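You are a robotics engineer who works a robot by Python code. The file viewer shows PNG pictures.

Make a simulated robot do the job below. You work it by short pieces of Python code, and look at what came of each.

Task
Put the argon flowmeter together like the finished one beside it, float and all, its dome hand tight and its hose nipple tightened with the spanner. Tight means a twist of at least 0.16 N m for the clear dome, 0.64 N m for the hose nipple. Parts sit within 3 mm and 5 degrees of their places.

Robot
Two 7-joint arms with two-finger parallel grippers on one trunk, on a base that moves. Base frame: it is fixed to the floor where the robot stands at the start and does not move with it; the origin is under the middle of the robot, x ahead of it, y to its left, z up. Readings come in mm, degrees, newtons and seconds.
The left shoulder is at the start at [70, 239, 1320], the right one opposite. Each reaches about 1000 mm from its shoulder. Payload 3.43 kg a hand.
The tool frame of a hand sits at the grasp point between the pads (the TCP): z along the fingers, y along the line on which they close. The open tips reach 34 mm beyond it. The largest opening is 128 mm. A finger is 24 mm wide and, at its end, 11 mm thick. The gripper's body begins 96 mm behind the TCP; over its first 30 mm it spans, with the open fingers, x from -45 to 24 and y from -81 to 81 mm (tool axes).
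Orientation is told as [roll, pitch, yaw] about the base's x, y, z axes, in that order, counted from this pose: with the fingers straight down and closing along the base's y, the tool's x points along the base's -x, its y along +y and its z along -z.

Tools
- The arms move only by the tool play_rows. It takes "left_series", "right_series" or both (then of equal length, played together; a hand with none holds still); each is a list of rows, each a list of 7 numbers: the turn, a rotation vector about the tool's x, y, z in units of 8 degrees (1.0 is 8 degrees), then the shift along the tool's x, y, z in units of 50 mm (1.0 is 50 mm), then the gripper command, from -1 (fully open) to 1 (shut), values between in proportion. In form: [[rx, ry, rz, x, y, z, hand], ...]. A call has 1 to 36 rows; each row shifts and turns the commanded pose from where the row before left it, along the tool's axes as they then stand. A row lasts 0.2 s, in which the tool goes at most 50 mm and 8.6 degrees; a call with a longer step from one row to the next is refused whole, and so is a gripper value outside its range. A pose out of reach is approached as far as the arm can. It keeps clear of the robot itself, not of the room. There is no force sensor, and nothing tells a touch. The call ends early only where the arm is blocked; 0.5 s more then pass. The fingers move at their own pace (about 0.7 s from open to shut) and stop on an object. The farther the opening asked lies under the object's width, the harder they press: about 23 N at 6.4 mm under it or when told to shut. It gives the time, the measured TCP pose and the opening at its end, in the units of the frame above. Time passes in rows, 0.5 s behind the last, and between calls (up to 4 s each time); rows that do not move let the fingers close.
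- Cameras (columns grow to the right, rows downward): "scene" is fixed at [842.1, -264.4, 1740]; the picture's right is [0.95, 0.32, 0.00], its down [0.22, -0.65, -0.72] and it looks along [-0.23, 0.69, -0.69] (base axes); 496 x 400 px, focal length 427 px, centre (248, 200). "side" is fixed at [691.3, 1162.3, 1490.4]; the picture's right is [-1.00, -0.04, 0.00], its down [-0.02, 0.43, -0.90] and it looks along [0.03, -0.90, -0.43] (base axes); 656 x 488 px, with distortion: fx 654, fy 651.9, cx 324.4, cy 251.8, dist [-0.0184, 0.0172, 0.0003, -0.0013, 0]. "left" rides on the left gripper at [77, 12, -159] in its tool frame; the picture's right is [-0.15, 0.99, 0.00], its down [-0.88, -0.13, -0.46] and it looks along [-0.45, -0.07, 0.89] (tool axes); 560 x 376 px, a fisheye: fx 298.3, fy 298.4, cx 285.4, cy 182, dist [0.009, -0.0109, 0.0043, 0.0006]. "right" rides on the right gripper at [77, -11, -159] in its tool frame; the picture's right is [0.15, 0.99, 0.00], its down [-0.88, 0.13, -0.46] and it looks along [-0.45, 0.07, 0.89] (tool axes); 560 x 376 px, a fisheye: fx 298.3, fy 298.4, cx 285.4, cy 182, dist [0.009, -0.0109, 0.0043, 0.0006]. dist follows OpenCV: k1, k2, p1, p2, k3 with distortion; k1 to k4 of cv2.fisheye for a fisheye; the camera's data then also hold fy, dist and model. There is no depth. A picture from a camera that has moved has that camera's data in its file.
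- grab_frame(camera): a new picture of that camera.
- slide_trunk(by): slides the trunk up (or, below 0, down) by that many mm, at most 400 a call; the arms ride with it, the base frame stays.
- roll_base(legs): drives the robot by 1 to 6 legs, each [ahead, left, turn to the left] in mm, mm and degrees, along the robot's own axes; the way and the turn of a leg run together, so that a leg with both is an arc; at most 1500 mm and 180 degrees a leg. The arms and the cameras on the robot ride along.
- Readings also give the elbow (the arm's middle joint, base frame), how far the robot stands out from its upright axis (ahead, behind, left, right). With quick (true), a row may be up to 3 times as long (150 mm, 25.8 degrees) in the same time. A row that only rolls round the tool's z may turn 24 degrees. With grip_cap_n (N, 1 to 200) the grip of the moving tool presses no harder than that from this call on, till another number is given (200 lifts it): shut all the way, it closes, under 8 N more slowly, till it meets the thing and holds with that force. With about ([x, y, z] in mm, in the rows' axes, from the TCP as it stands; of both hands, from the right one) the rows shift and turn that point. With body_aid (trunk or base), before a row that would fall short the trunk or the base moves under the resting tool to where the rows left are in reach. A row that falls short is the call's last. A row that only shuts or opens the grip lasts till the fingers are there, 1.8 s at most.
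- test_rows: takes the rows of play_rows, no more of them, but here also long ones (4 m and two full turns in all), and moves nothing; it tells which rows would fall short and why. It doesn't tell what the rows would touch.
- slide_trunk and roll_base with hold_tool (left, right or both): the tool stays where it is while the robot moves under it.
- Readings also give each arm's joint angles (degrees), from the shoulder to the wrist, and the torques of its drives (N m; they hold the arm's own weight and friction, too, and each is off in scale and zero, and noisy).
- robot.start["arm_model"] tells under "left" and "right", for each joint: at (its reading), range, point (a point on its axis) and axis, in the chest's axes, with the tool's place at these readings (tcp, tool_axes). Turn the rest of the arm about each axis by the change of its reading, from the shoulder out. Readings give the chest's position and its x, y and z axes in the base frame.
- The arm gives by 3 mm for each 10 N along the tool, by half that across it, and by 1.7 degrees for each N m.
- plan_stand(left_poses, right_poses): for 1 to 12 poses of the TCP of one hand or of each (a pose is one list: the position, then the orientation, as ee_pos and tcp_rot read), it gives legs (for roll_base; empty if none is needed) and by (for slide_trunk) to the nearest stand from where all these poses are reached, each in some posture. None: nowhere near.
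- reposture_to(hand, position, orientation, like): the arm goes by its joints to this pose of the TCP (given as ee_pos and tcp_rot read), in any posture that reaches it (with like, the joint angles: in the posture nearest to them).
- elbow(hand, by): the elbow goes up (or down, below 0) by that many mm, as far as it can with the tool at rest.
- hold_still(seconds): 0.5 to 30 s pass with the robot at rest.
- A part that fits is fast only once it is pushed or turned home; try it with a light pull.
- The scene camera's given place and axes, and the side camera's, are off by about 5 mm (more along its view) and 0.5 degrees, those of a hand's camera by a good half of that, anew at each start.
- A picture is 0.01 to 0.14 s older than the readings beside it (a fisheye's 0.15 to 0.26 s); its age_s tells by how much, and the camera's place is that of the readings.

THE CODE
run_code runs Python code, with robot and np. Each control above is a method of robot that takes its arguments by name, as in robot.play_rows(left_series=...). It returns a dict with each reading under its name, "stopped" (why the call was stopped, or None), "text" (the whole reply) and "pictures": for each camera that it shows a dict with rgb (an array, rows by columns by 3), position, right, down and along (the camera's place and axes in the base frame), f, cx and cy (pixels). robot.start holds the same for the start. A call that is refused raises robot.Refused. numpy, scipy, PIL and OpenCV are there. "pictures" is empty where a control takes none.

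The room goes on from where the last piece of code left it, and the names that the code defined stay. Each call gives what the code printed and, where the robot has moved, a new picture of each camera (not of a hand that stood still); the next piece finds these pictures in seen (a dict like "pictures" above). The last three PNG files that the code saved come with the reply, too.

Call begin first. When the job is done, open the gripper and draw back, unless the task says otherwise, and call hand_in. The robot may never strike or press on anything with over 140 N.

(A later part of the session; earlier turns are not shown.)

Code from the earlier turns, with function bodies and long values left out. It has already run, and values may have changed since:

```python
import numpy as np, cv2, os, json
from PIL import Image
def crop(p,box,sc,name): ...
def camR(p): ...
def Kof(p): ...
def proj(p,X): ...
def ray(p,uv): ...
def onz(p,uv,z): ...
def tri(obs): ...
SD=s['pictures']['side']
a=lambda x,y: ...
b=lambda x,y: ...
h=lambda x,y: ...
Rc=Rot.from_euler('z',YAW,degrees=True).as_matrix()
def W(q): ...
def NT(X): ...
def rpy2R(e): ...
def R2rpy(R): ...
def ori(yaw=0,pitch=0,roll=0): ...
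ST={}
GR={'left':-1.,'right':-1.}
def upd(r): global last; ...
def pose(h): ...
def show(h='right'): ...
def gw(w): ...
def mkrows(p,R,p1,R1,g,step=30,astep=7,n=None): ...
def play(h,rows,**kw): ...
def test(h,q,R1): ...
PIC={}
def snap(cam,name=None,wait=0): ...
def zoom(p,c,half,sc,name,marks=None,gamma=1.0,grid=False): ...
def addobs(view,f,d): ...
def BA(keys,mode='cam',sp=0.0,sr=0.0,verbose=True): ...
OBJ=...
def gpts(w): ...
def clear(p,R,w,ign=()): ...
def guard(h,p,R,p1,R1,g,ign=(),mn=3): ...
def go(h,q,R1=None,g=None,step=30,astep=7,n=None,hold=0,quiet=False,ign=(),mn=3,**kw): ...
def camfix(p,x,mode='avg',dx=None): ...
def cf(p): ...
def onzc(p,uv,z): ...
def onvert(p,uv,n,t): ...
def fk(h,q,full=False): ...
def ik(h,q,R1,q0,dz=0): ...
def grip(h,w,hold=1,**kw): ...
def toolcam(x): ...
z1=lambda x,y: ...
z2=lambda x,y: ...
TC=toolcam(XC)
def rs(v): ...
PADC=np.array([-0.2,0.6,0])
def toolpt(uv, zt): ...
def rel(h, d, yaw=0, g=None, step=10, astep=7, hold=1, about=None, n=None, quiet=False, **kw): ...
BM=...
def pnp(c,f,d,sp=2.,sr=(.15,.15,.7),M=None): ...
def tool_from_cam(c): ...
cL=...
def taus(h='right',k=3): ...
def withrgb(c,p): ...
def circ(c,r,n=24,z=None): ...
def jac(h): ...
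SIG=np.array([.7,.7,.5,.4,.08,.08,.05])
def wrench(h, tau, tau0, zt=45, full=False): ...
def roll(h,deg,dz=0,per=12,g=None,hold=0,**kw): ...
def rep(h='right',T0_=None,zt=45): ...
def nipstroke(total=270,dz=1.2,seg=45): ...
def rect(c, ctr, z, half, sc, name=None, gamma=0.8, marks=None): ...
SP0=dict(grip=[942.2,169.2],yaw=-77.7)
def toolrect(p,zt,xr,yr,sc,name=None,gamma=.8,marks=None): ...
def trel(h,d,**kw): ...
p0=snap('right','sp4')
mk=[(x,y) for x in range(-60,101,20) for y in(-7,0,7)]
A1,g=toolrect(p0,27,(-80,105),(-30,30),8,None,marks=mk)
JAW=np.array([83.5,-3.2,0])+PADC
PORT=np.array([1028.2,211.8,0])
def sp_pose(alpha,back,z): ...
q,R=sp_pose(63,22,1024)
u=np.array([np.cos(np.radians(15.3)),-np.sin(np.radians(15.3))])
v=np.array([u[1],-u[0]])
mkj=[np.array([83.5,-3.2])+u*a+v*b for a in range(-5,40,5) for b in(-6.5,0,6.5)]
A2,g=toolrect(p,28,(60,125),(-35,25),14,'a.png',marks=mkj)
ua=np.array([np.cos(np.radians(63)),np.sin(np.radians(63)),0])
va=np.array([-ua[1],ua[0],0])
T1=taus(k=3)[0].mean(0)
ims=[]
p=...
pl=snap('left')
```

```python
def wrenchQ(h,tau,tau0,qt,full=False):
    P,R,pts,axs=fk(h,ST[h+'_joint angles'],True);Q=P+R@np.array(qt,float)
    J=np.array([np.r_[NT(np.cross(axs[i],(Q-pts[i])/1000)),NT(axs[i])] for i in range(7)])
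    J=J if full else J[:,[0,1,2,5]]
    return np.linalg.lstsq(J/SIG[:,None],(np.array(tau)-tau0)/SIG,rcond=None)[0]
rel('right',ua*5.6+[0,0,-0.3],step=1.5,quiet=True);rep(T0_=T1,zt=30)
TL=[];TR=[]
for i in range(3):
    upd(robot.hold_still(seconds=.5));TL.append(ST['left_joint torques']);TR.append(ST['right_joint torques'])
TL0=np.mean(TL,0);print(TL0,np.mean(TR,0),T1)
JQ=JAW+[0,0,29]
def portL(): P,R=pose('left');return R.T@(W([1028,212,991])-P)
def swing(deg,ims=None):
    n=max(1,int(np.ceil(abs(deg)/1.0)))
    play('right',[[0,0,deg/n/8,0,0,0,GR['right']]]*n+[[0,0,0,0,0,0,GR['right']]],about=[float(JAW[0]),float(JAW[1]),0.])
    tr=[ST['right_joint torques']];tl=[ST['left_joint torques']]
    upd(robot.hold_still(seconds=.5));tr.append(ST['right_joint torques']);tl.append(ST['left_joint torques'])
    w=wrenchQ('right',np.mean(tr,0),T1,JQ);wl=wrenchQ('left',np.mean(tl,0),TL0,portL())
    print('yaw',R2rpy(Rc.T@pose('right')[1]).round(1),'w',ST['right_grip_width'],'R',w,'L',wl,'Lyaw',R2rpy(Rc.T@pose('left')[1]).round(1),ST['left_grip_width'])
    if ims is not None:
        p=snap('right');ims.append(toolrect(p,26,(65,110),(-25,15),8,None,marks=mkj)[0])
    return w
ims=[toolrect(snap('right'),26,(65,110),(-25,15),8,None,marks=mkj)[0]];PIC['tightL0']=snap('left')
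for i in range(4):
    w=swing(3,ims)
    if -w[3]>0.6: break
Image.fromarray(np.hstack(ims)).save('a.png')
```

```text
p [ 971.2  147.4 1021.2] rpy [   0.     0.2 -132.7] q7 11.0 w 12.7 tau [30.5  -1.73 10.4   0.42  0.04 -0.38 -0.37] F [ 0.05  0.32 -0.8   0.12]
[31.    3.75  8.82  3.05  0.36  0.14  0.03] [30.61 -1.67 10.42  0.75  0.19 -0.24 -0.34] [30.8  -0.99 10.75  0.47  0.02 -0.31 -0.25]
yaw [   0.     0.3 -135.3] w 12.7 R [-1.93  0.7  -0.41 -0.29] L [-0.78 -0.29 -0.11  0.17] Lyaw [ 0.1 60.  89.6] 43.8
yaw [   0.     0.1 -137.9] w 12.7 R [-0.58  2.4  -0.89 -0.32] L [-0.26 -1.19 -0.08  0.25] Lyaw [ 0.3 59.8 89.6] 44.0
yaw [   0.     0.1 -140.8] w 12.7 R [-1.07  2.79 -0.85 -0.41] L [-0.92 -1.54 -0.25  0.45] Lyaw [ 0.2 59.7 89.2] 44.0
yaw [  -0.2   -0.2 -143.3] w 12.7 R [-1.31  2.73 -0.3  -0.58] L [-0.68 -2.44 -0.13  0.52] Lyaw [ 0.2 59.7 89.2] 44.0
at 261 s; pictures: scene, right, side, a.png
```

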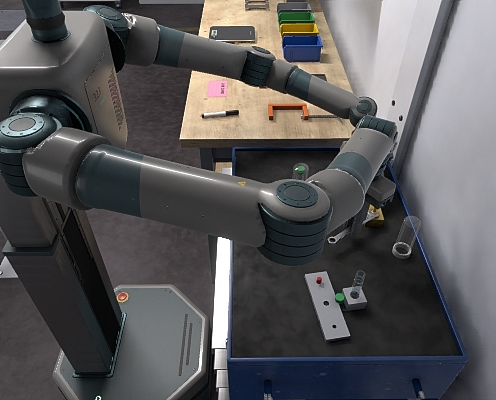

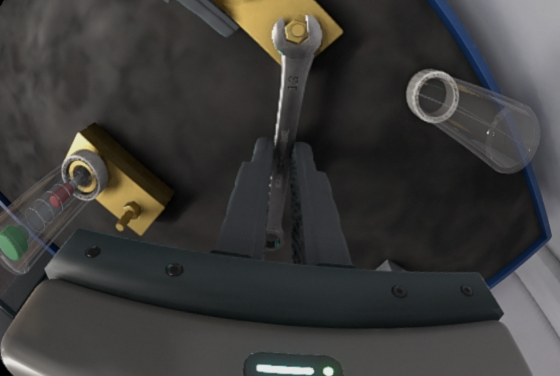

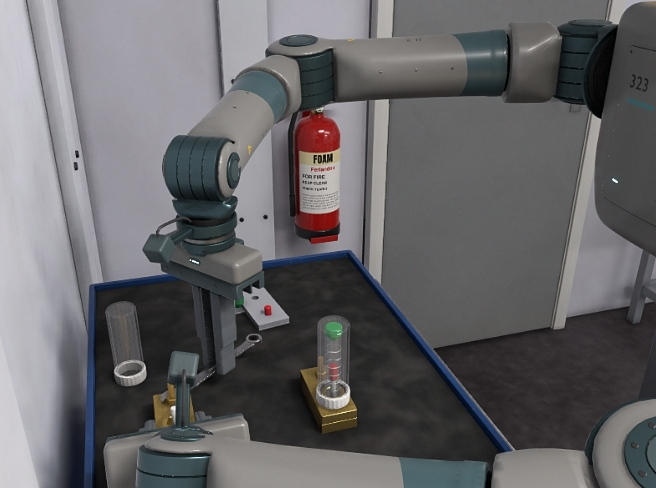

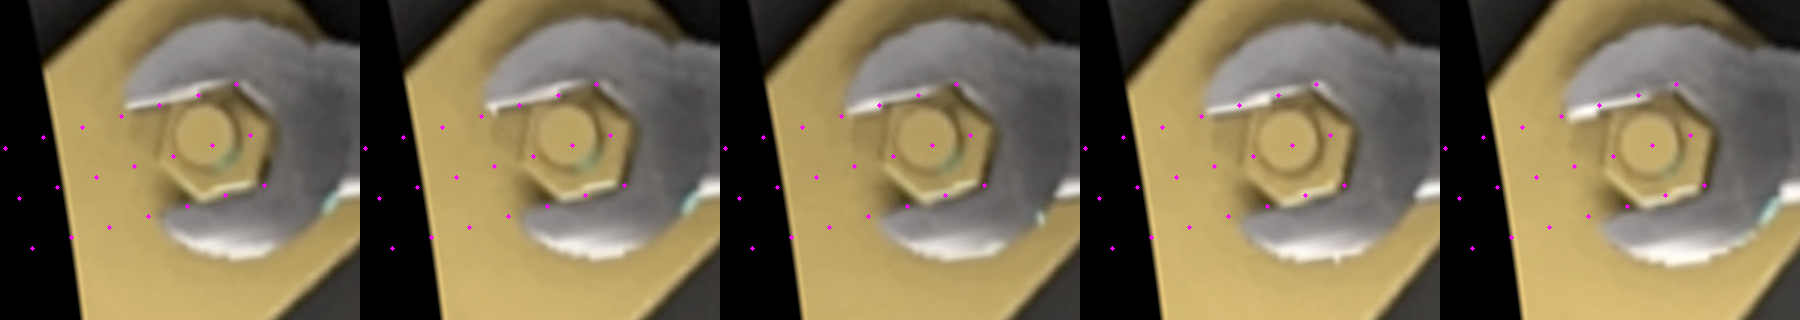

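```python
ims=[]
for i in range(6):
    trel('right',[0.1,-0.6,0],quiet=True,hold=0)
    w=swing(2,ims)
    if -w[3]>0.9: break
Image.fromarray(np.hstack(ims[-5:])).save('a.png')
```

```text
yaw [  -0.3   -0.1 -145.6] w 12.7 R [-1.19  4.03 -0.79 -0.7 ] L [ 0.03 -3.48 -0.16  0.54] Lyaw [ 0.3 59.8 89. ] 44.0
yaw [  -0.2   -0.3 -147.4] w 12.9 R [-0.55  5.77 -1.43 -0.77] L [-0.13 -4.01 -0.42  0.58] Lyaw [ 0.3 59.8 88.9] 44.0
yaw [   0.1   -0.1 -149.8] w 12.9 R [ 0.02  6.39 -1.37 -0.93] L [ 0.36 -5.   -0.33  0.62] Lyaw [ 0.3 59.7 88.9] 44.0
at 266 s; pictures: scene, right, side, a.png
```

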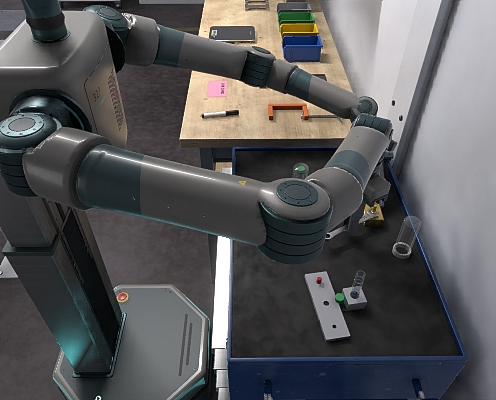

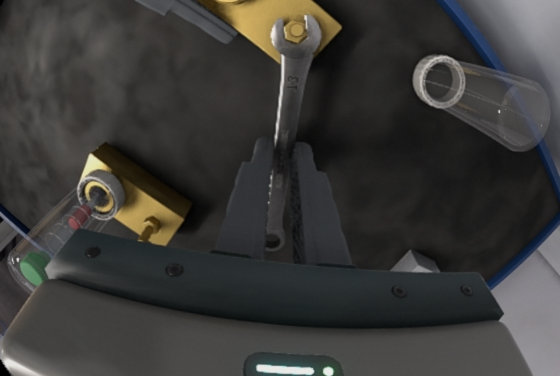

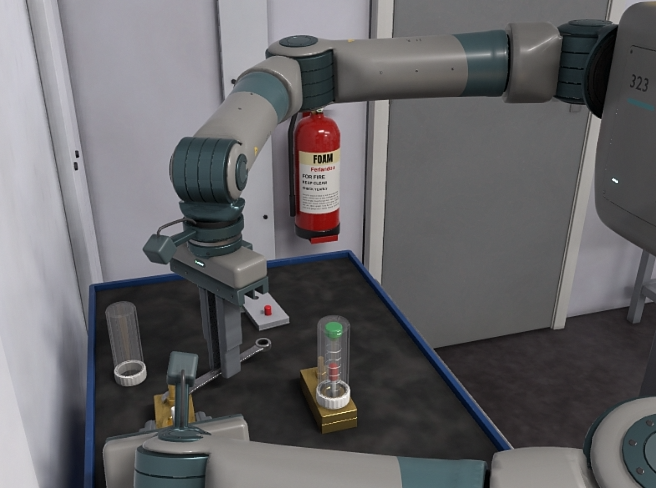

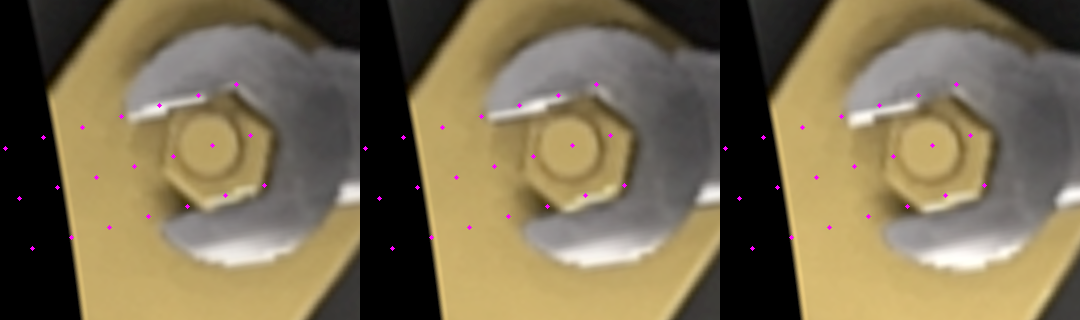

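```python
ims=[]
trel('right',[0,-0.4,0],quiet=True,hold=0)
w=swing(2.5,ims)
print('full',wrenchQ('right',ST['right_joint torques'],T1,JQ,True),wrenchQ('left',ST['left_joint torques'],TL0,portL(),True))
trel('right',[0,1.2,0],quiet=True,hold=0)
w=swing(-3,ims)
trel('right',[0,0.6,0],quiet=True,hold=0)
w=swing(-2,ims)
Image.fromarray(np.hstack(ims[-5:])).save('a.png')
```

```text
yaw [   0.3   -0.2 -151.9] w 13.0 R [-1.2   6.27 -0.06 -0.97] L [ 1.15 -5.58 -0.45  0.58] Lyaw [ 0.3 59.6 88.7] 44.0
full [ 1.25  7.78 -0.1  -0.35  0.63 -0.96] [ 2.68 -5.66 -0.02 -0.04  0.09  0.17]
yaw [  -0.1   -0.1 -149.5] w 12.7 R [-2.12  0.89  1.02 -0.16] L [ 2.16 -3.53  0.05  0.1 ] Lyaw [ 0.3 59.8 89.7] 44.0
yaw [  -0.3   -0.1 -147.6] w 12.7 R [-0.18 -0.09  0.24  0.03] L [ 1.56 -1.83  0.35 -0.16] Lyaw [ 0.1 59.9 89.9] 44.0
at 271 s; pictures: scene, right, side, a.png
```

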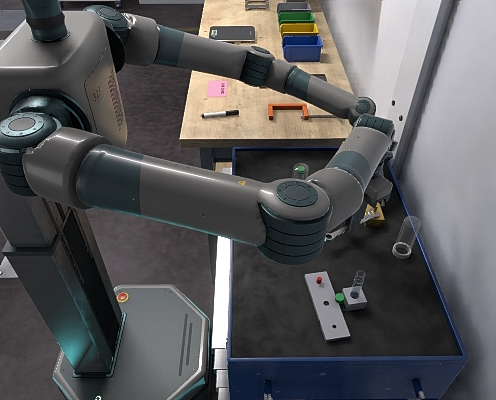

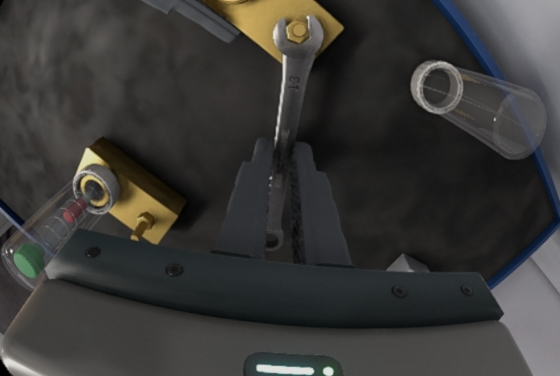

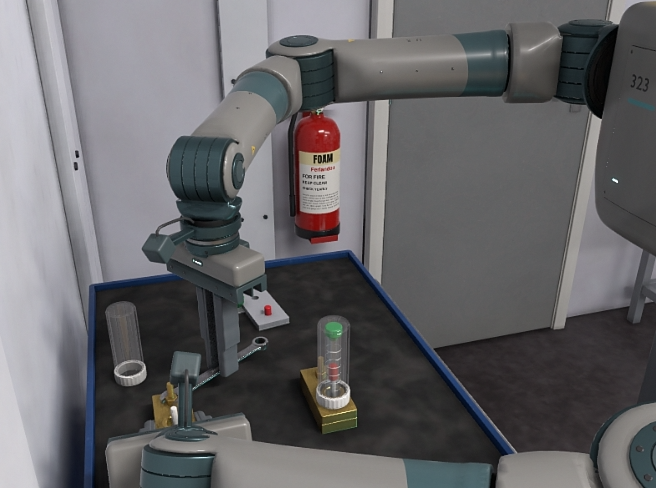

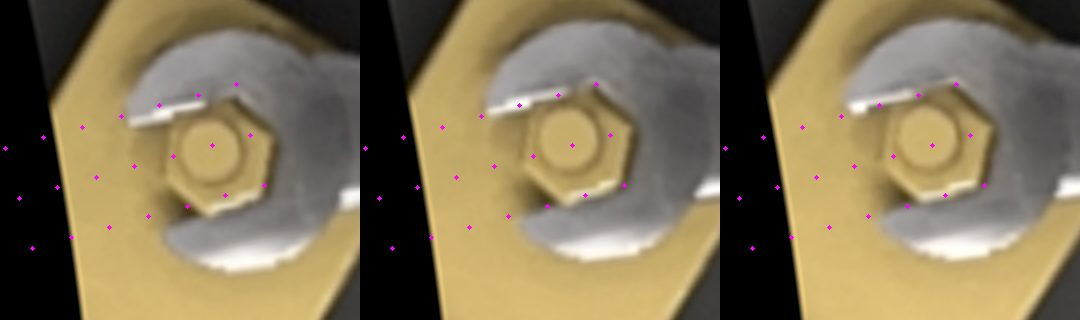

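```python
a_=np.radians(195.3+R2rpy(Rc.T@pose('right')[1])[2]);ua=np.array([np.cos(a_),np.sin(a_),0])
for d in(3,5,6,10):
    rel('right',-ua*d,step=2,quiet=True);w=wrenchQ('right',ST['right_joint torques'],T1,JQ);print(w)
    if np.linalg.norm(w[:2])>5: raise Exception('stuck')
rel('right',[0,0,40],step=12)
pl=snap('left','tightL1')
go('right',[SP0['tcp'][0],SP0['tcp'][1],1060],ori(-77.7,0),quiet=True)
go('right',[SP0['tcp'][0],SP0['tcp'][1],999],ori(-77.7,0),step=12,hold=1)
T1=taus(k=2)[0].mean(0)
for i in range(8):
    rel('right',[0,0,-1.2],quiet=True);rep(T0_=T1,zt=34)
    if wrench('right',ST['right_joint torques'],T1,34)[2]<-2.0: break
A1,_=rect(withrgb(cL,PIC['hx1L']),[1028,212],995,16,16);A2,_=rect(withrgb(cL,snap('left','hx2L')),[1028,212],995,16,16)
Image.fromarray(np.hstack([A1,A2])).save('a.png')
```

```text
[-0.51 -0.08 -0.41 -0.05]
[ 0.07  0.22 -0.69  0.01]
[-0.52 -0.31 -0.34  0.04]
[-0.88 -0.73  0.74  0.1 ]
right t 276.8 nt [ 941.61  146.68 1061.1 ] rpy [  -0.4    -0.1  -147.56] w 12.7 q [90.9, 25.9, -94.9, 89.4, -89.2, 85.3, 31.1] tau [30.25, -1.15, 11.06, -0.08, 0.04, -0.16, -0.29]
right t 280.9 nt [940.24 169.98 999.6 ] rpy [  0.    -0.1  -77.96] w 12.7 q [85.7, 22.7, -96.7, 87.1, -94.0, 81.4, -37.1] tau [29.53, -0.88, 10.36, 0.57, -0.02, -0.31, -0.21]
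  clear 4.0 mat
p [941.7 170.8 998.6] rpy [  0.   -0.1 -78. ] q7 -37.2 w 12.7 tau [30.17 -0.93 10.38  0.94 -0.05 -0.33 -0.26] F [ 0.37  0.25 -1.23 -0.04]
p [942.5 170.1 996.6] rpy [  0.   0. -78.] q7 -37.3 w 12.7 tau [30.11 -1.45 10.4   0.32 -0.04 -0.21 -0.29] F [ 0.23 -0.12 -1.1  -0.02]
p [940.8 170.5 996.1] rpy [  0.   -0.1 -78. ] q7 -37.3 w 12.7 tau [29.87 -1.27 10.63  0.4  -0.08 -0.35 -0.2 ] F [ 0.6   0.27 -1.39 -0.1 ]
p [941.9 169.4 994.4] rpy [  0.   0. -78.] q7 -37.4 w 12.7 tau [29.8  -0.99 10.32  0.71 -0.1  -0.28 -0.33] F [ 0.47  0.02 -1.64  0.03]
p [941.1 170.9 995.8] rpy [  0.1  -0.2 -77.9] q7 -37.3 w 12.7 tau [28.56 -0.52 10.08  1.2   0.39 -0.51 -0.29] F [-0.74  1.39 -3.03 -0.02]
at 285 s; pictures: scene, right, side, a.png
```

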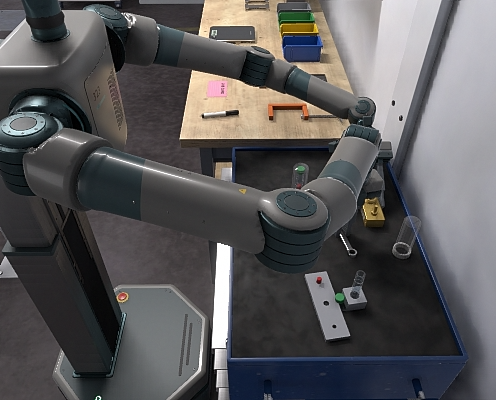

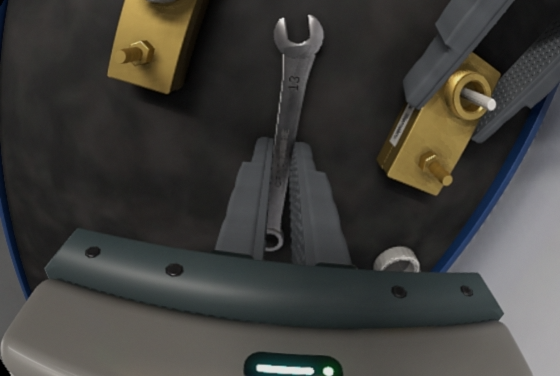

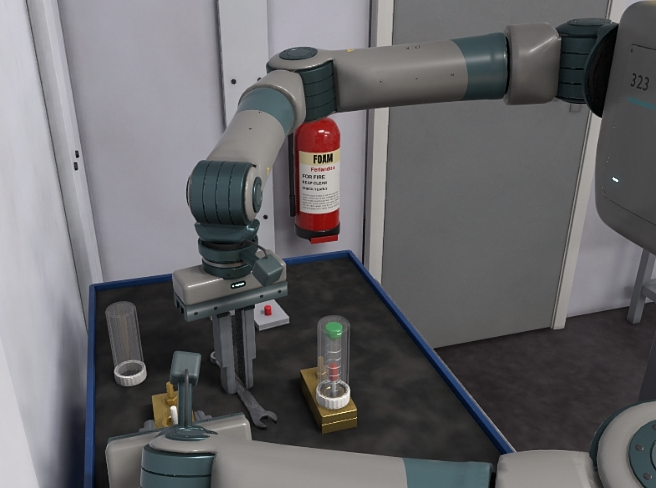

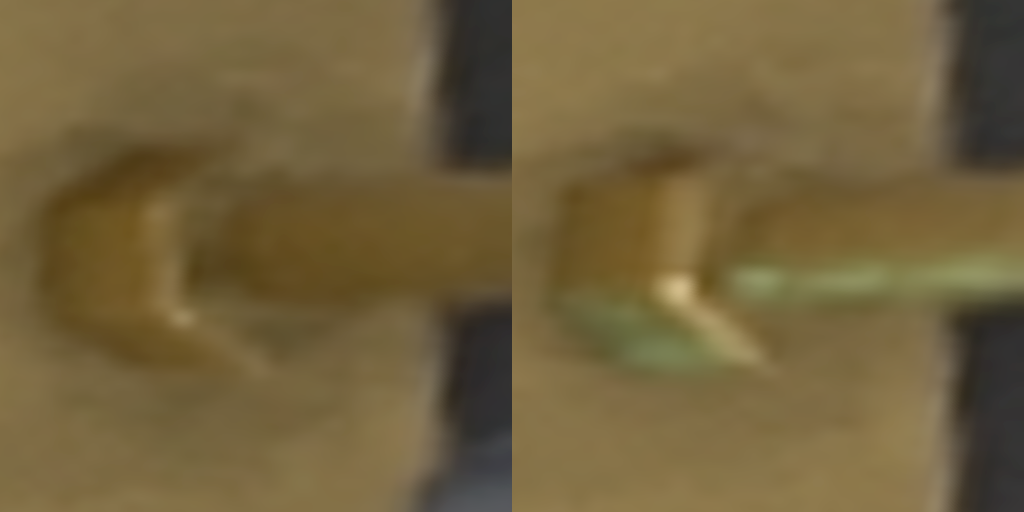

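```python
rel('right',[0,0,0.8],quiet=True,hold=0);grip('right',30)
rel('right',[0,0,30],step=10,hold=0,quiet=True)
OBJ['spanner']=('b',940,178,30,90,971)
go('right',[940,150,1130],ori(-77.7,0),g=gw(50),quiet=True)
go('right',[934,-24,1125],ori(-90,0),hold=1)
p=snap('right','tb1',wait=.5);_,f1=zoom(p,[925,-24,1010],(60,60),8,'a.png',gamma=.8)
go('right',[934,-24,1110],ori(0,0),hold=1)
p=snap('right','tb2',wait=.5);_,f2=zoom(p,[925,-24,1010],(60,60),8,'b.png',gamma=.8)
# scale rings of the rack tube and of the finished tube, from the side camera
A1,_=zoom(SD,[931,-26,1015],(18,42),10,None,marks=[[931,-26,z] for z in range(960,1071,10)],gamma=.8)
A2,_=zoom(SD,[840.4,257.4,1038],(30,60),7,None,marks=[[840.4,257.4,z] for z in range(980,1101,10)],gamma=.8)
Image.fromarray(np.hstack([A1,A2])).save('c.png')
```

```text
right t 290.3 nt [ 935.21  -24.03 1124.8 ] rpy [ -0.1    0.2  -90.06] w 49.7 q [96.4, 44.5, -93.3, 93.8, -85.3, 90.6, -40.7] tau [26.74, -2.14, 10.73, -0.3, -0.04, -0.19, -0.21]
  clear 31.2 tube
a.png origin 215 63 scale 8
right t 293.9 nt [ 933.34  -25.7  1110.9 ] rpy [0.2  0.   0.14] w 49.7 q [94.3, 44.8, -92.1, 94.3, -87.0, 90.3, -130.7] tau [26.22, -2.17, 10.57, -0.42, 0.02, -0.28, -0.31]
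  clear 19.0 tube
b.png origin 228 59 scale 8
at 294 s; pictures: scene, right, side, a.png, b.png, c.png
```

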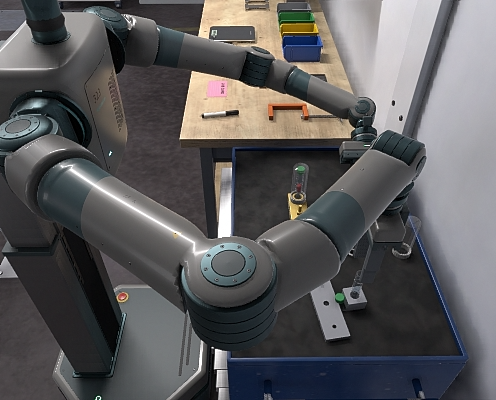

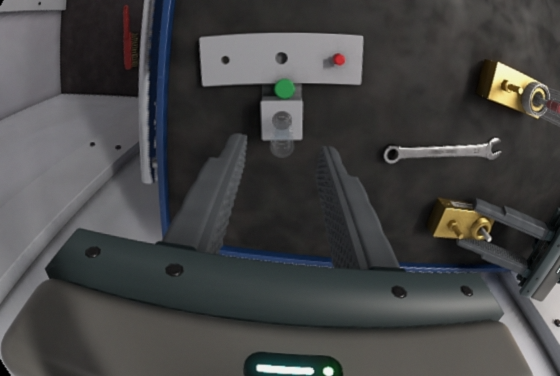

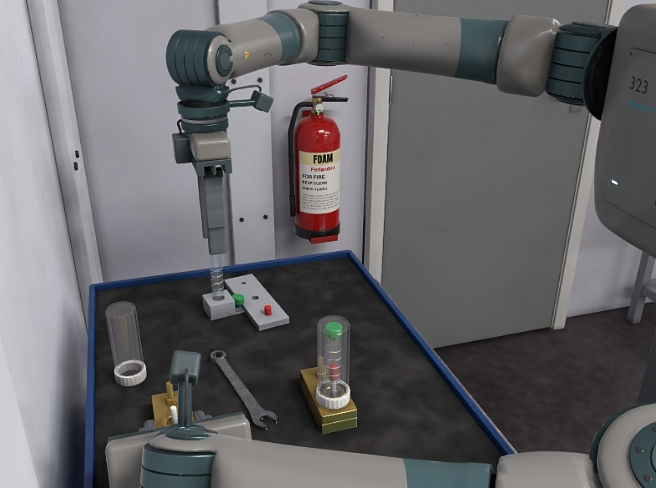

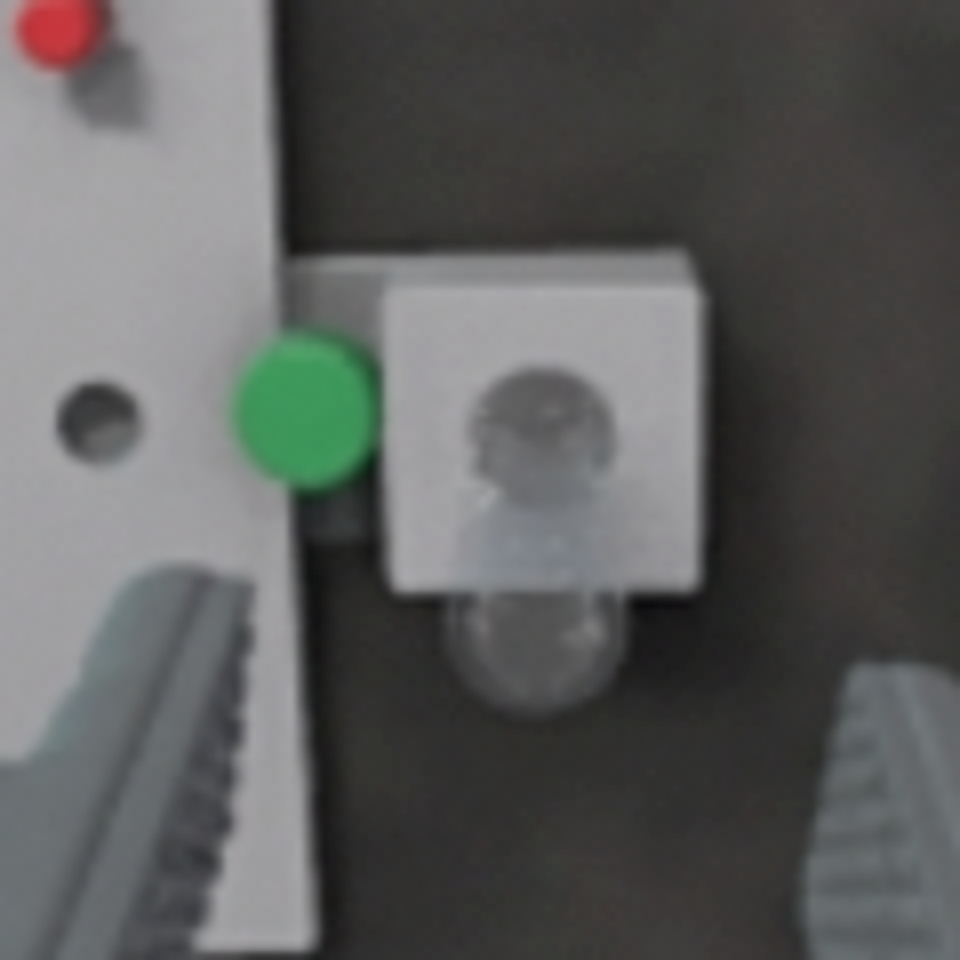

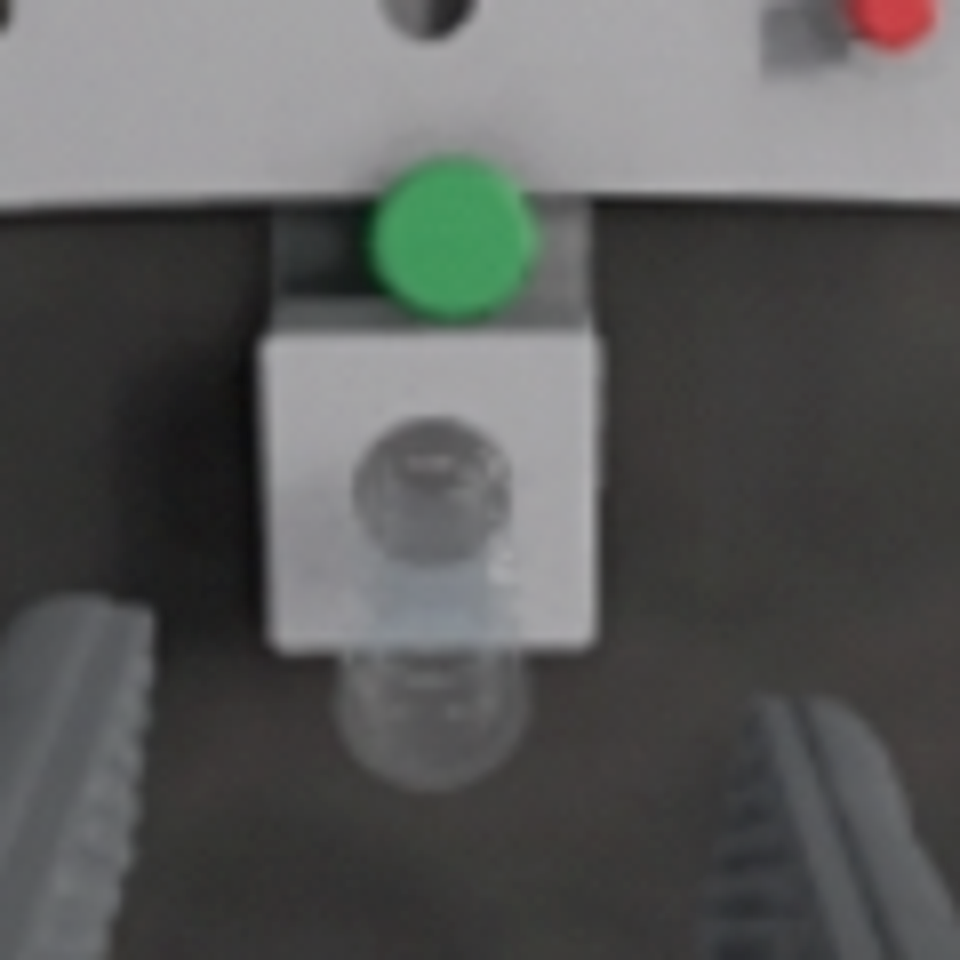

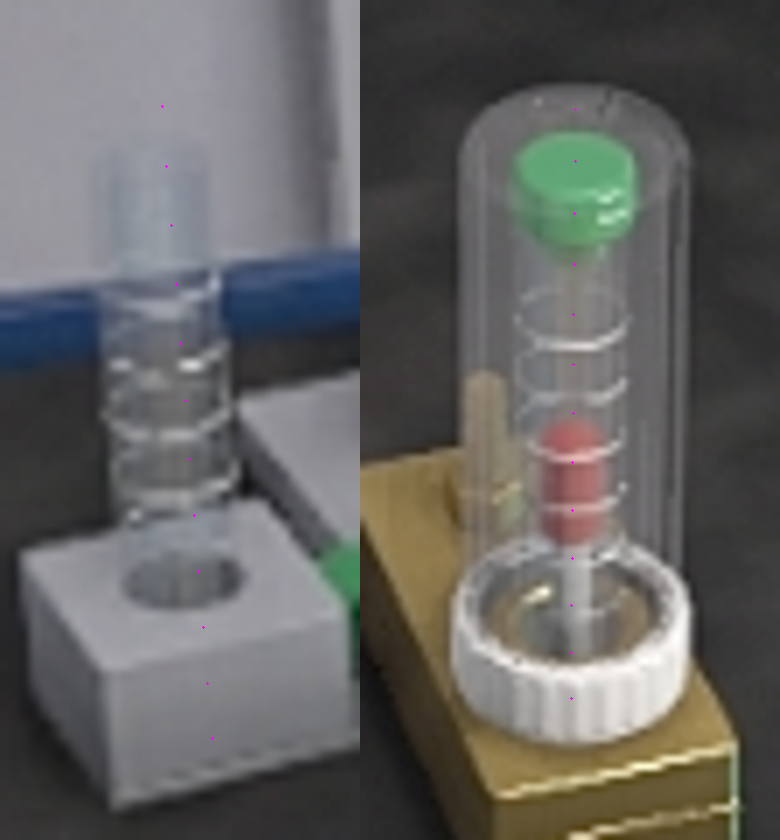

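```python
c1_,c2_=cf(PIC['tb1']),cf(PIC['tb2'])
for nm,u1,u2 in[('top',(537,627),(433,703)),('hole',(542,437),(433,492)),('green',(305,414),(454,241))]:
    Xx,e=tri([(c1_,f1(*u1)),(c2_,f2(*u2))]);print(nm,NT(Xx),e)
print('dia',np.linalg.norm(onzc(c2_,f2(337,703),1060)-onzc(c2_,f2(529,703),1060)),'hole',np.linalg.norm(onzc(c2_,f2(353,492),986)-onzc(c2_,f2(513,492),986)),'green',np.linalg.norm(onzc(c2_,f2(370,241),981.5)-onzc(c2_,f2(539,241),981.5)))
a1=toolpt(f2(433,703),1110.5-1059.5);a2=toolpt(f2(433,492),1110.5-986.3);print(a1,a2)
trel('right',[a1[0],a1[1],0],g=gw(32),quiet=True)
rel('right',[0,0,-50],step=10)
p=snap('right','tb3',wait=.5)
def tmarks(c,r,z,n=16): return [np.array([c[0]+r*np.cos(a),c[1]+r*np.sin(a),z])+PADC for a in np.linspace(0,2*np.pi,n,endpoint=False)]
def tzoom(p,c,half,sc,name,marks,gamma=.8):
    q=dict(TC);q['rgb']=p['rgb'];return zoom(q,c,half,sc,name,marks=[NT(m) for m in marks],gamma=gamma)
_,f3=tzoom(p,(284,158),(35,50),10,'a.png',tmarks((0,0),8.2,1)+tmarks((0,0),9.5,74))
```

```text
top [ 935.04  -25.36 1058.54] [array([-0.2, -0.2]), array([-0.2,  0.2])]
hole [934.99 -25.61 982.87] [array([-0., -0.]), array([-0.,  0.])]
green [904.09 -27.6  979.44] [array([-0., -0.]), array([-0.1,  0. ])]
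dia 17.851635063821593 hole 19.490977610436232 green 20.253800794559357
[-0.58 -0.37 51.  ] [ -0.08  -1.11 124.2 ]
right t 298.1 nt [ 932.86  -24.36 1061.8 ] rpy [0.2  0.   0.14] w 31.8 q [90.4, 44.7, -94.0, 94.3, -90.1, 85.9, -130.6] tau [27.08, -1.25, 10.48, 0.31, 0.09, -0.26, -0.24]
a.png origin 249 108 scale 10
at 299 s; pictures: scene, right, side, a.png
```

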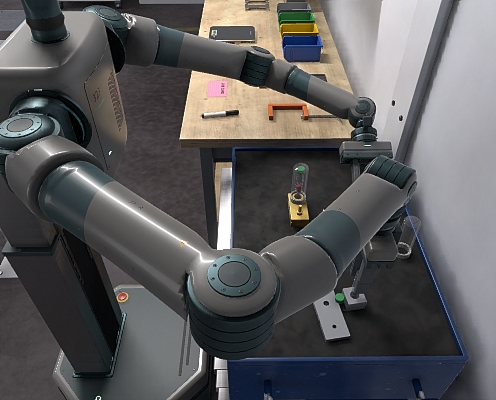

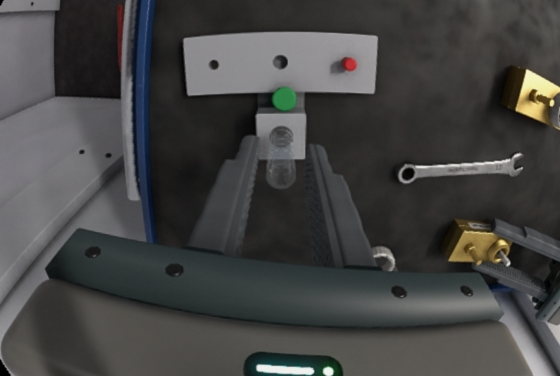

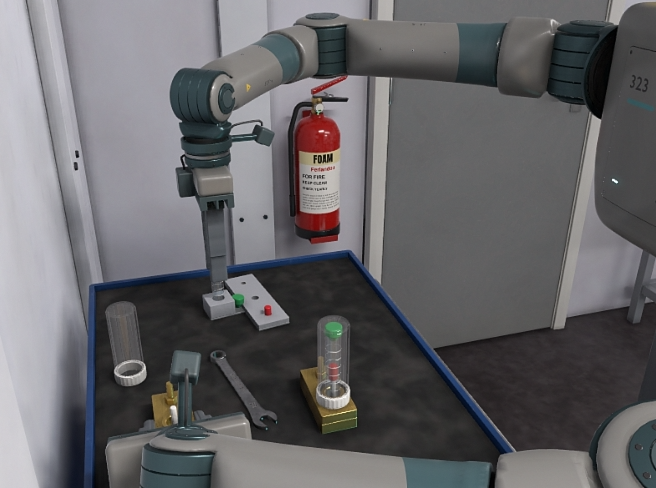

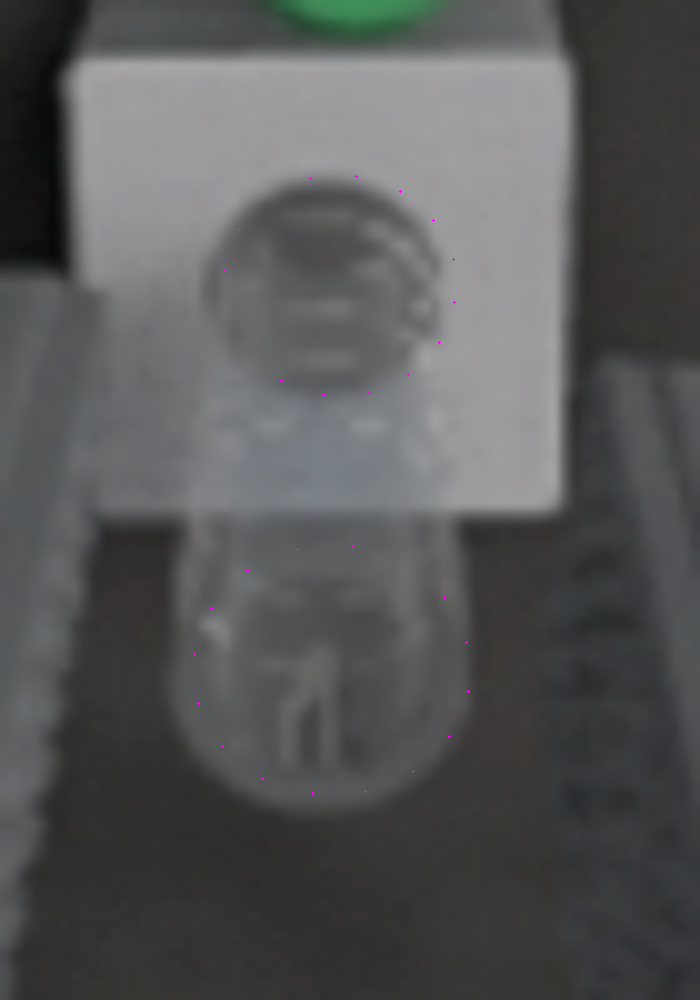

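```python
a1=toolpt(f3(319,682),1);a2=toolpt(f3(324,288),75);print(a1,a2)
trel('right',[a1[0],(a1[1]+a2[1])/2,0],quiet=True);T1=taus(k=2)[0].mean(0)
grip('right',None,grip_cap_n=6);grip('right',None,grip_cap_n=16);rep(T0_=T1,zt=20)
zt_grip=pose('right')[0][2]
rel('right',[0,0,6],step=2,quiet=True);rep(T0_=T1,zt=20)
rel('right',[0,0,26],step=4,quiet=True);rep(T0_=T1,zt=20)
rel('right',[0,0,30],step=10,quiet=True);rep(T0_=T1,zt=20)
p=snap('right','tb4',wait=.5);_,f3=tzoom(p,(284,158),(35,50),10,'a.png',tmarks((0,0),9,1)+tmarks((0,0),9,97))
p=snap('side');zoom(p,(225,260),(40,60),8,'b.png',gamma=.8)
```

```text
[-0.74 -0.64  1.  ] [-0.68 -1.18 75.  ]
p [ 934.1  -25.3 1060.6] rpy [0.5 0.3 0.1] q7 -131.1 w 17.2 tau [26.01 -0.58 10.22 -0.1   0.14 -0.22 -0.35] F [-0.18  0.07 -0.64  0.08]
p [ 934.7  -25.4 1065.4] rpy [0.4 0.3 0.1] q7 -131.1 w 17.2 tau [27.42 -0.72 10.57 -0.23  0.13 -0.14 -0.31] F [-0.34 -0.21  1.29  0.04]
p [ 935.4  -27.2 1093.6] rpy [0.4 0.3 0.1] q7 -131.0 w 17.2 tau [27.3  -1.74 11.13 -0.35  0.14 -0.11 -0.3 ] F [-0.41 -0.16  1.89  0.03]
p [ 934.3  -27.5 1123.8] rpy [0.5 0.3 0.1] q7 -131.2 w 17.2 tau [27.35 -2.68 10.76 -0.55  0.04 -0.09 -0.27] F [-0.16 -0.37  1.46  0.01]
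a.png origin 249 108 scale 10
b.png origin 185 200 scale 8
at 307 s; pictures: scene, right, side, a.png, b.png
```

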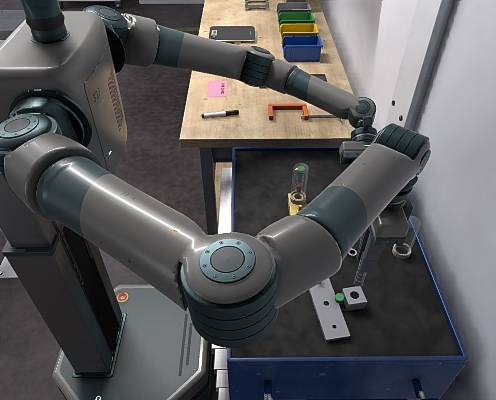

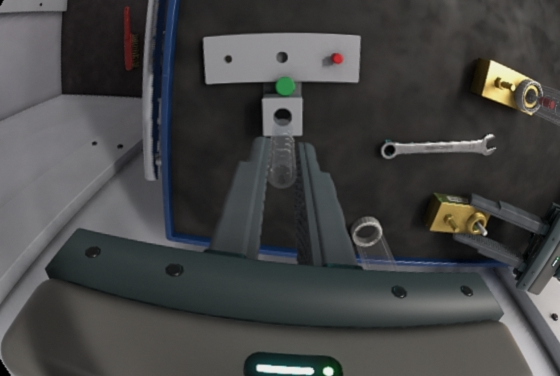

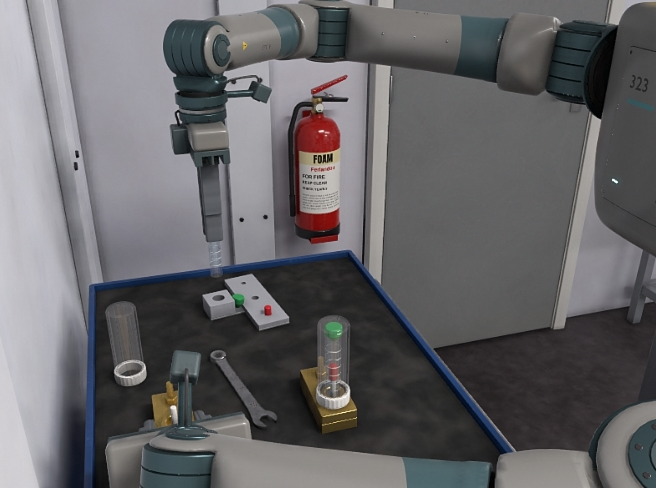

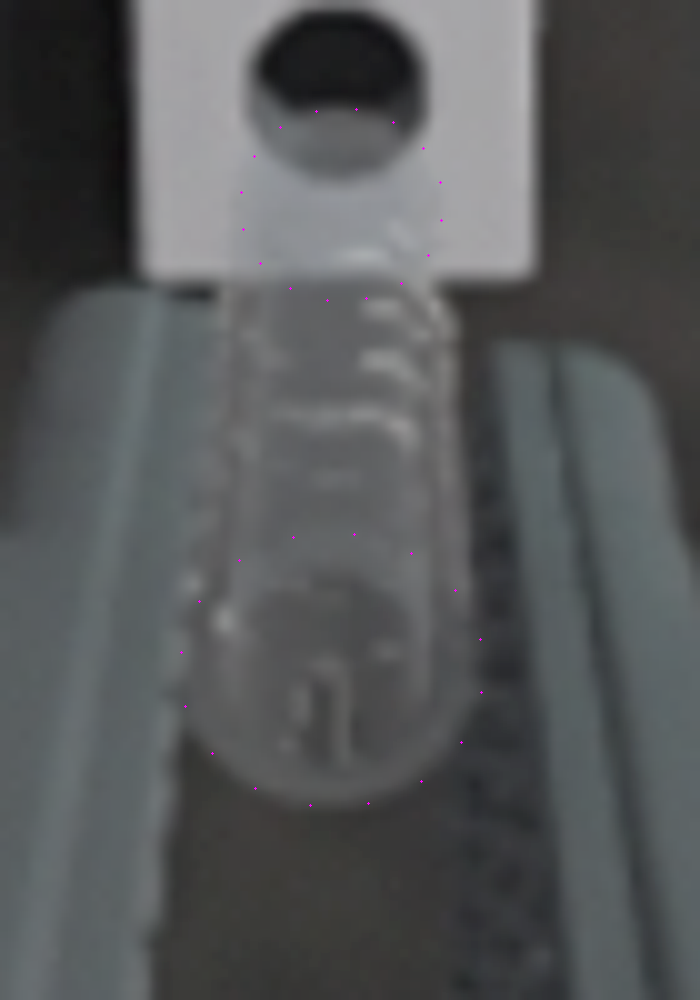

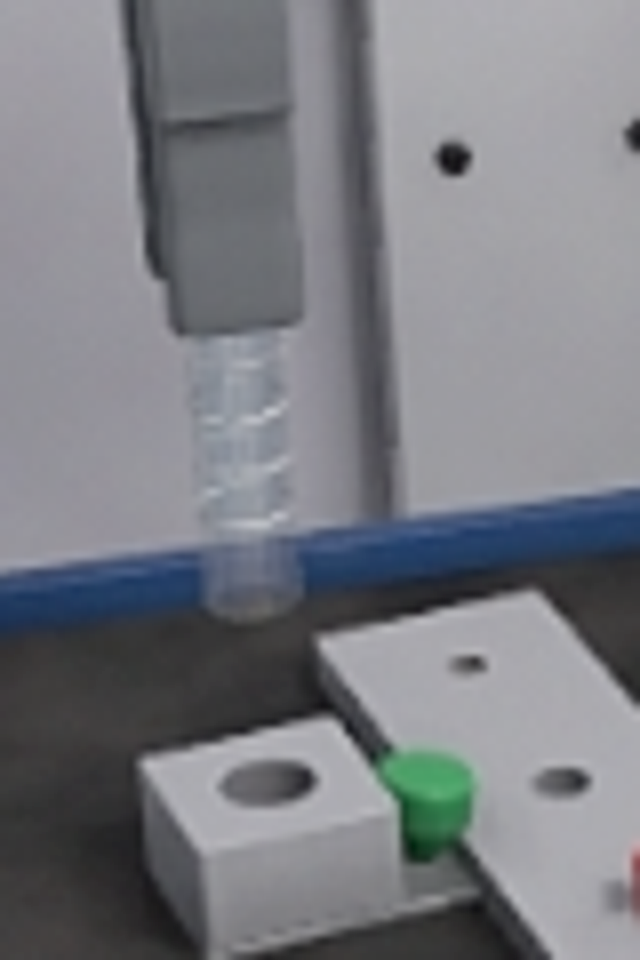

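```python
del OBJ['tube']
go('right',[934,-26,1150],ori(0,0),quiet=True)
go('right',[1000,200,1150],ori(0,0),quiet=True)
go('right',[1028.2,261.5,1150],ori(0,0),quiet=True)
go('right',[1028.2,261.5,1123],ori(0,0),hold=1,step=10)
p=snap('right','tb5',wait=.5);_,f1=zoom(p,(272,130),(55,45),11,'a.png',gamma=.9)
p=snap('left','tb5L');_,f2=zoom(withrgb(cL,p),(283,135),(50,75),8,'b.png',gamma=.8,marks=[[1028,262.2,z] for z in range(1000,1061,5)]+circ([1028,262.2,1024],9)+[BM[k] for k in BM])
```

```text
right t 313.1 nt [1028.53  258.43 1124.6 ] rpy [-0.    0.2  -0.16] w 17.2 q [94.0, 4.6, -90.5, 55.6, -86.6, 92.0, -128.9] tau [32.42, -0.17, 8.64, -0.17, 0.05, -0.19, -0.21]
  clear 60.9 wall
a.png origin 217 85 scale 11
b.png origin 233 60 scale 8
at 314 s; pictures: scene, right, side, a.png, b.png
```

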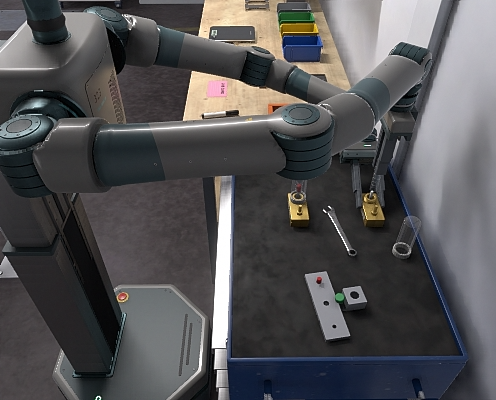

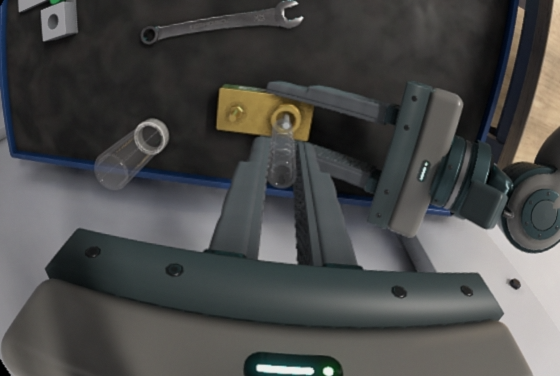

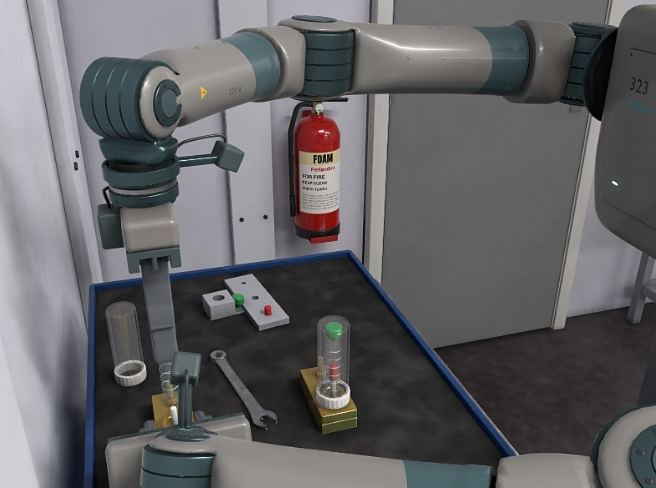

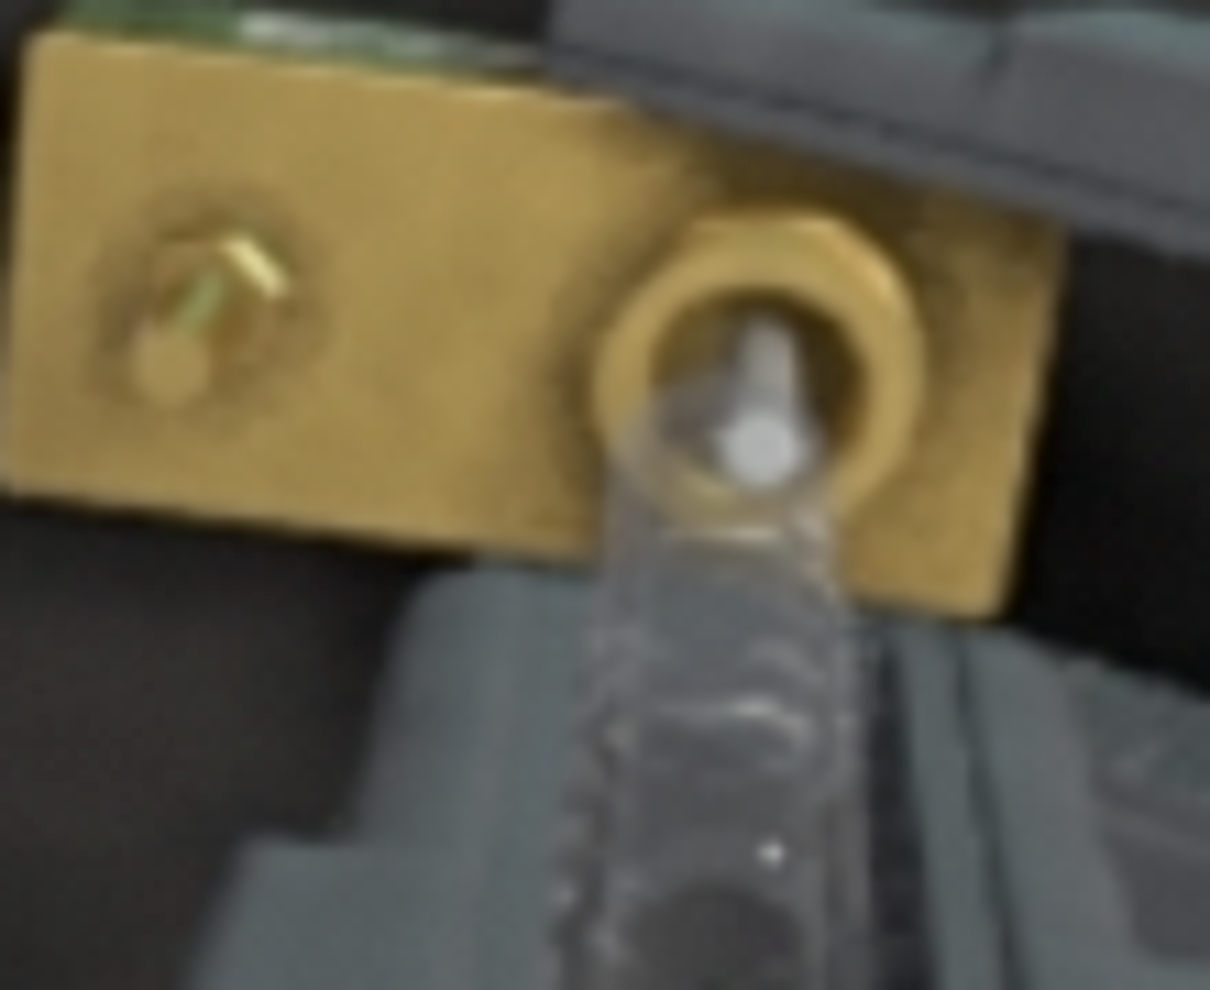

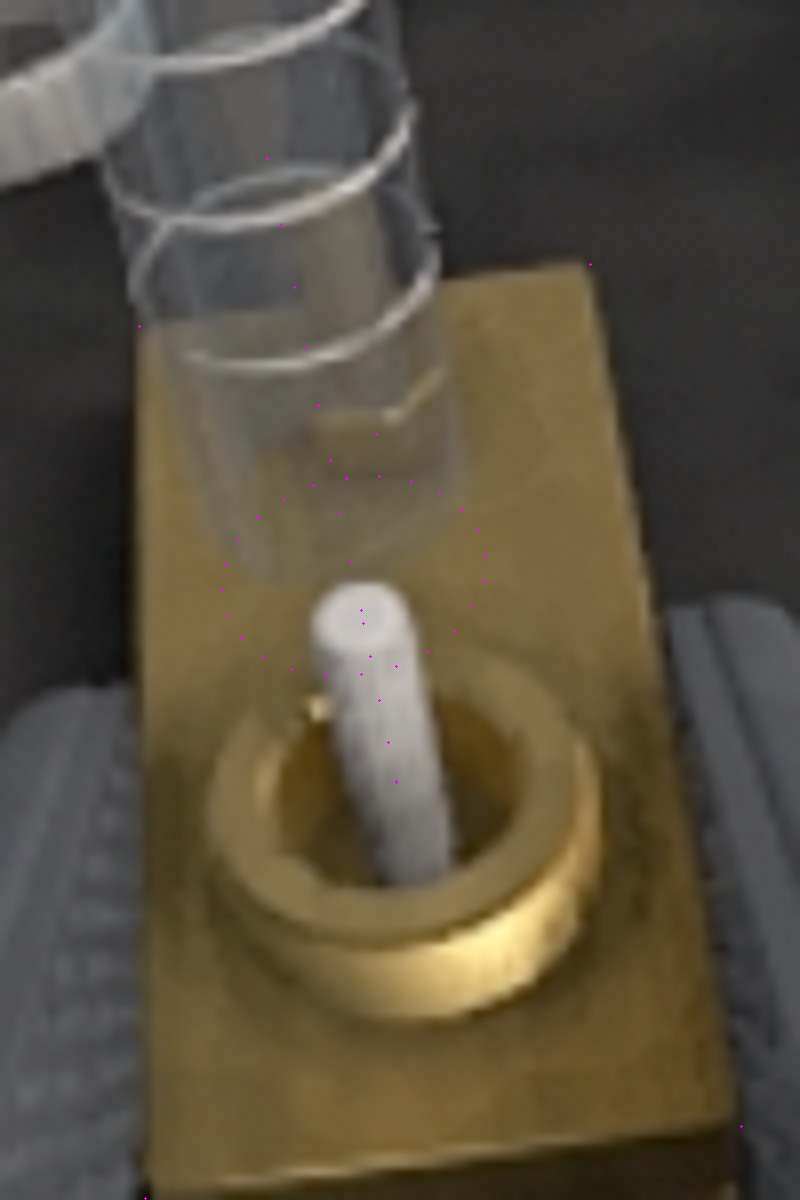

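```python
cR=pnp(cf(PIC['tb5']),f1,dict(C4=(26,31),C2=(1001,622),C3=(4,493),pin=(761,447),sock=(759,394)))
P,R=tool_from_cam(cR);S=NT(P+R@(PADC+[0,-0.3,99]));print('bottom',S,R2rpy(Rc.T@R))
rel('right',[np.clip(1028-S[0],-1,1),262.2-S[1],0],quiet=True)
rel('right',[0,0,-4],step=2)
def lookboss(tag,zb,r=9):
    p=snap('right',tag,wait=.5);_,f1=zoom(p,(272,130),(55,45),11,'a.png',gamma=.9)
    p=snap('left',tag+'L');_,f2=zoom(withrgb(cL,p),(283,135),(50,75),8,'b.png',gamma=.8,marks=[[1028,262.2,z] for z in range(1000,1061,5)]+circ([1028,262.2,zb],r,36)+circ([1028,262.2,zb+21],r,36))
    return f1,f2
f1,f2=lookboss('tb6',1021.5)
```

```text
pnp [-0.42 -0.16  0.52 -0.05 -0.02 -0.33] res [ 0.4  0.1 -0.1 -0.1 -0.6  0.2  0.1  0.1  0.2 -0.2]
bottom [1028.48  259.13 1025.34] [-0.04  0.17 -0.48]
right t 315.4 nt [1028.7   261.87 1120.3 ] rpy [-0.    0.2  -0.16] w 17.2 q [93.7, 4.2, -90.6, 55.4, -86.8, 91.7, -128.8] tau [33.07, -1.32, 8.65, -0.17, -0.05, -0.17, -0.21]
a.png origin 217 85 scale 11
b.png origin 233 60 scale 8
at 316 s; pictures: scene, right, side, a.png, b.png
```

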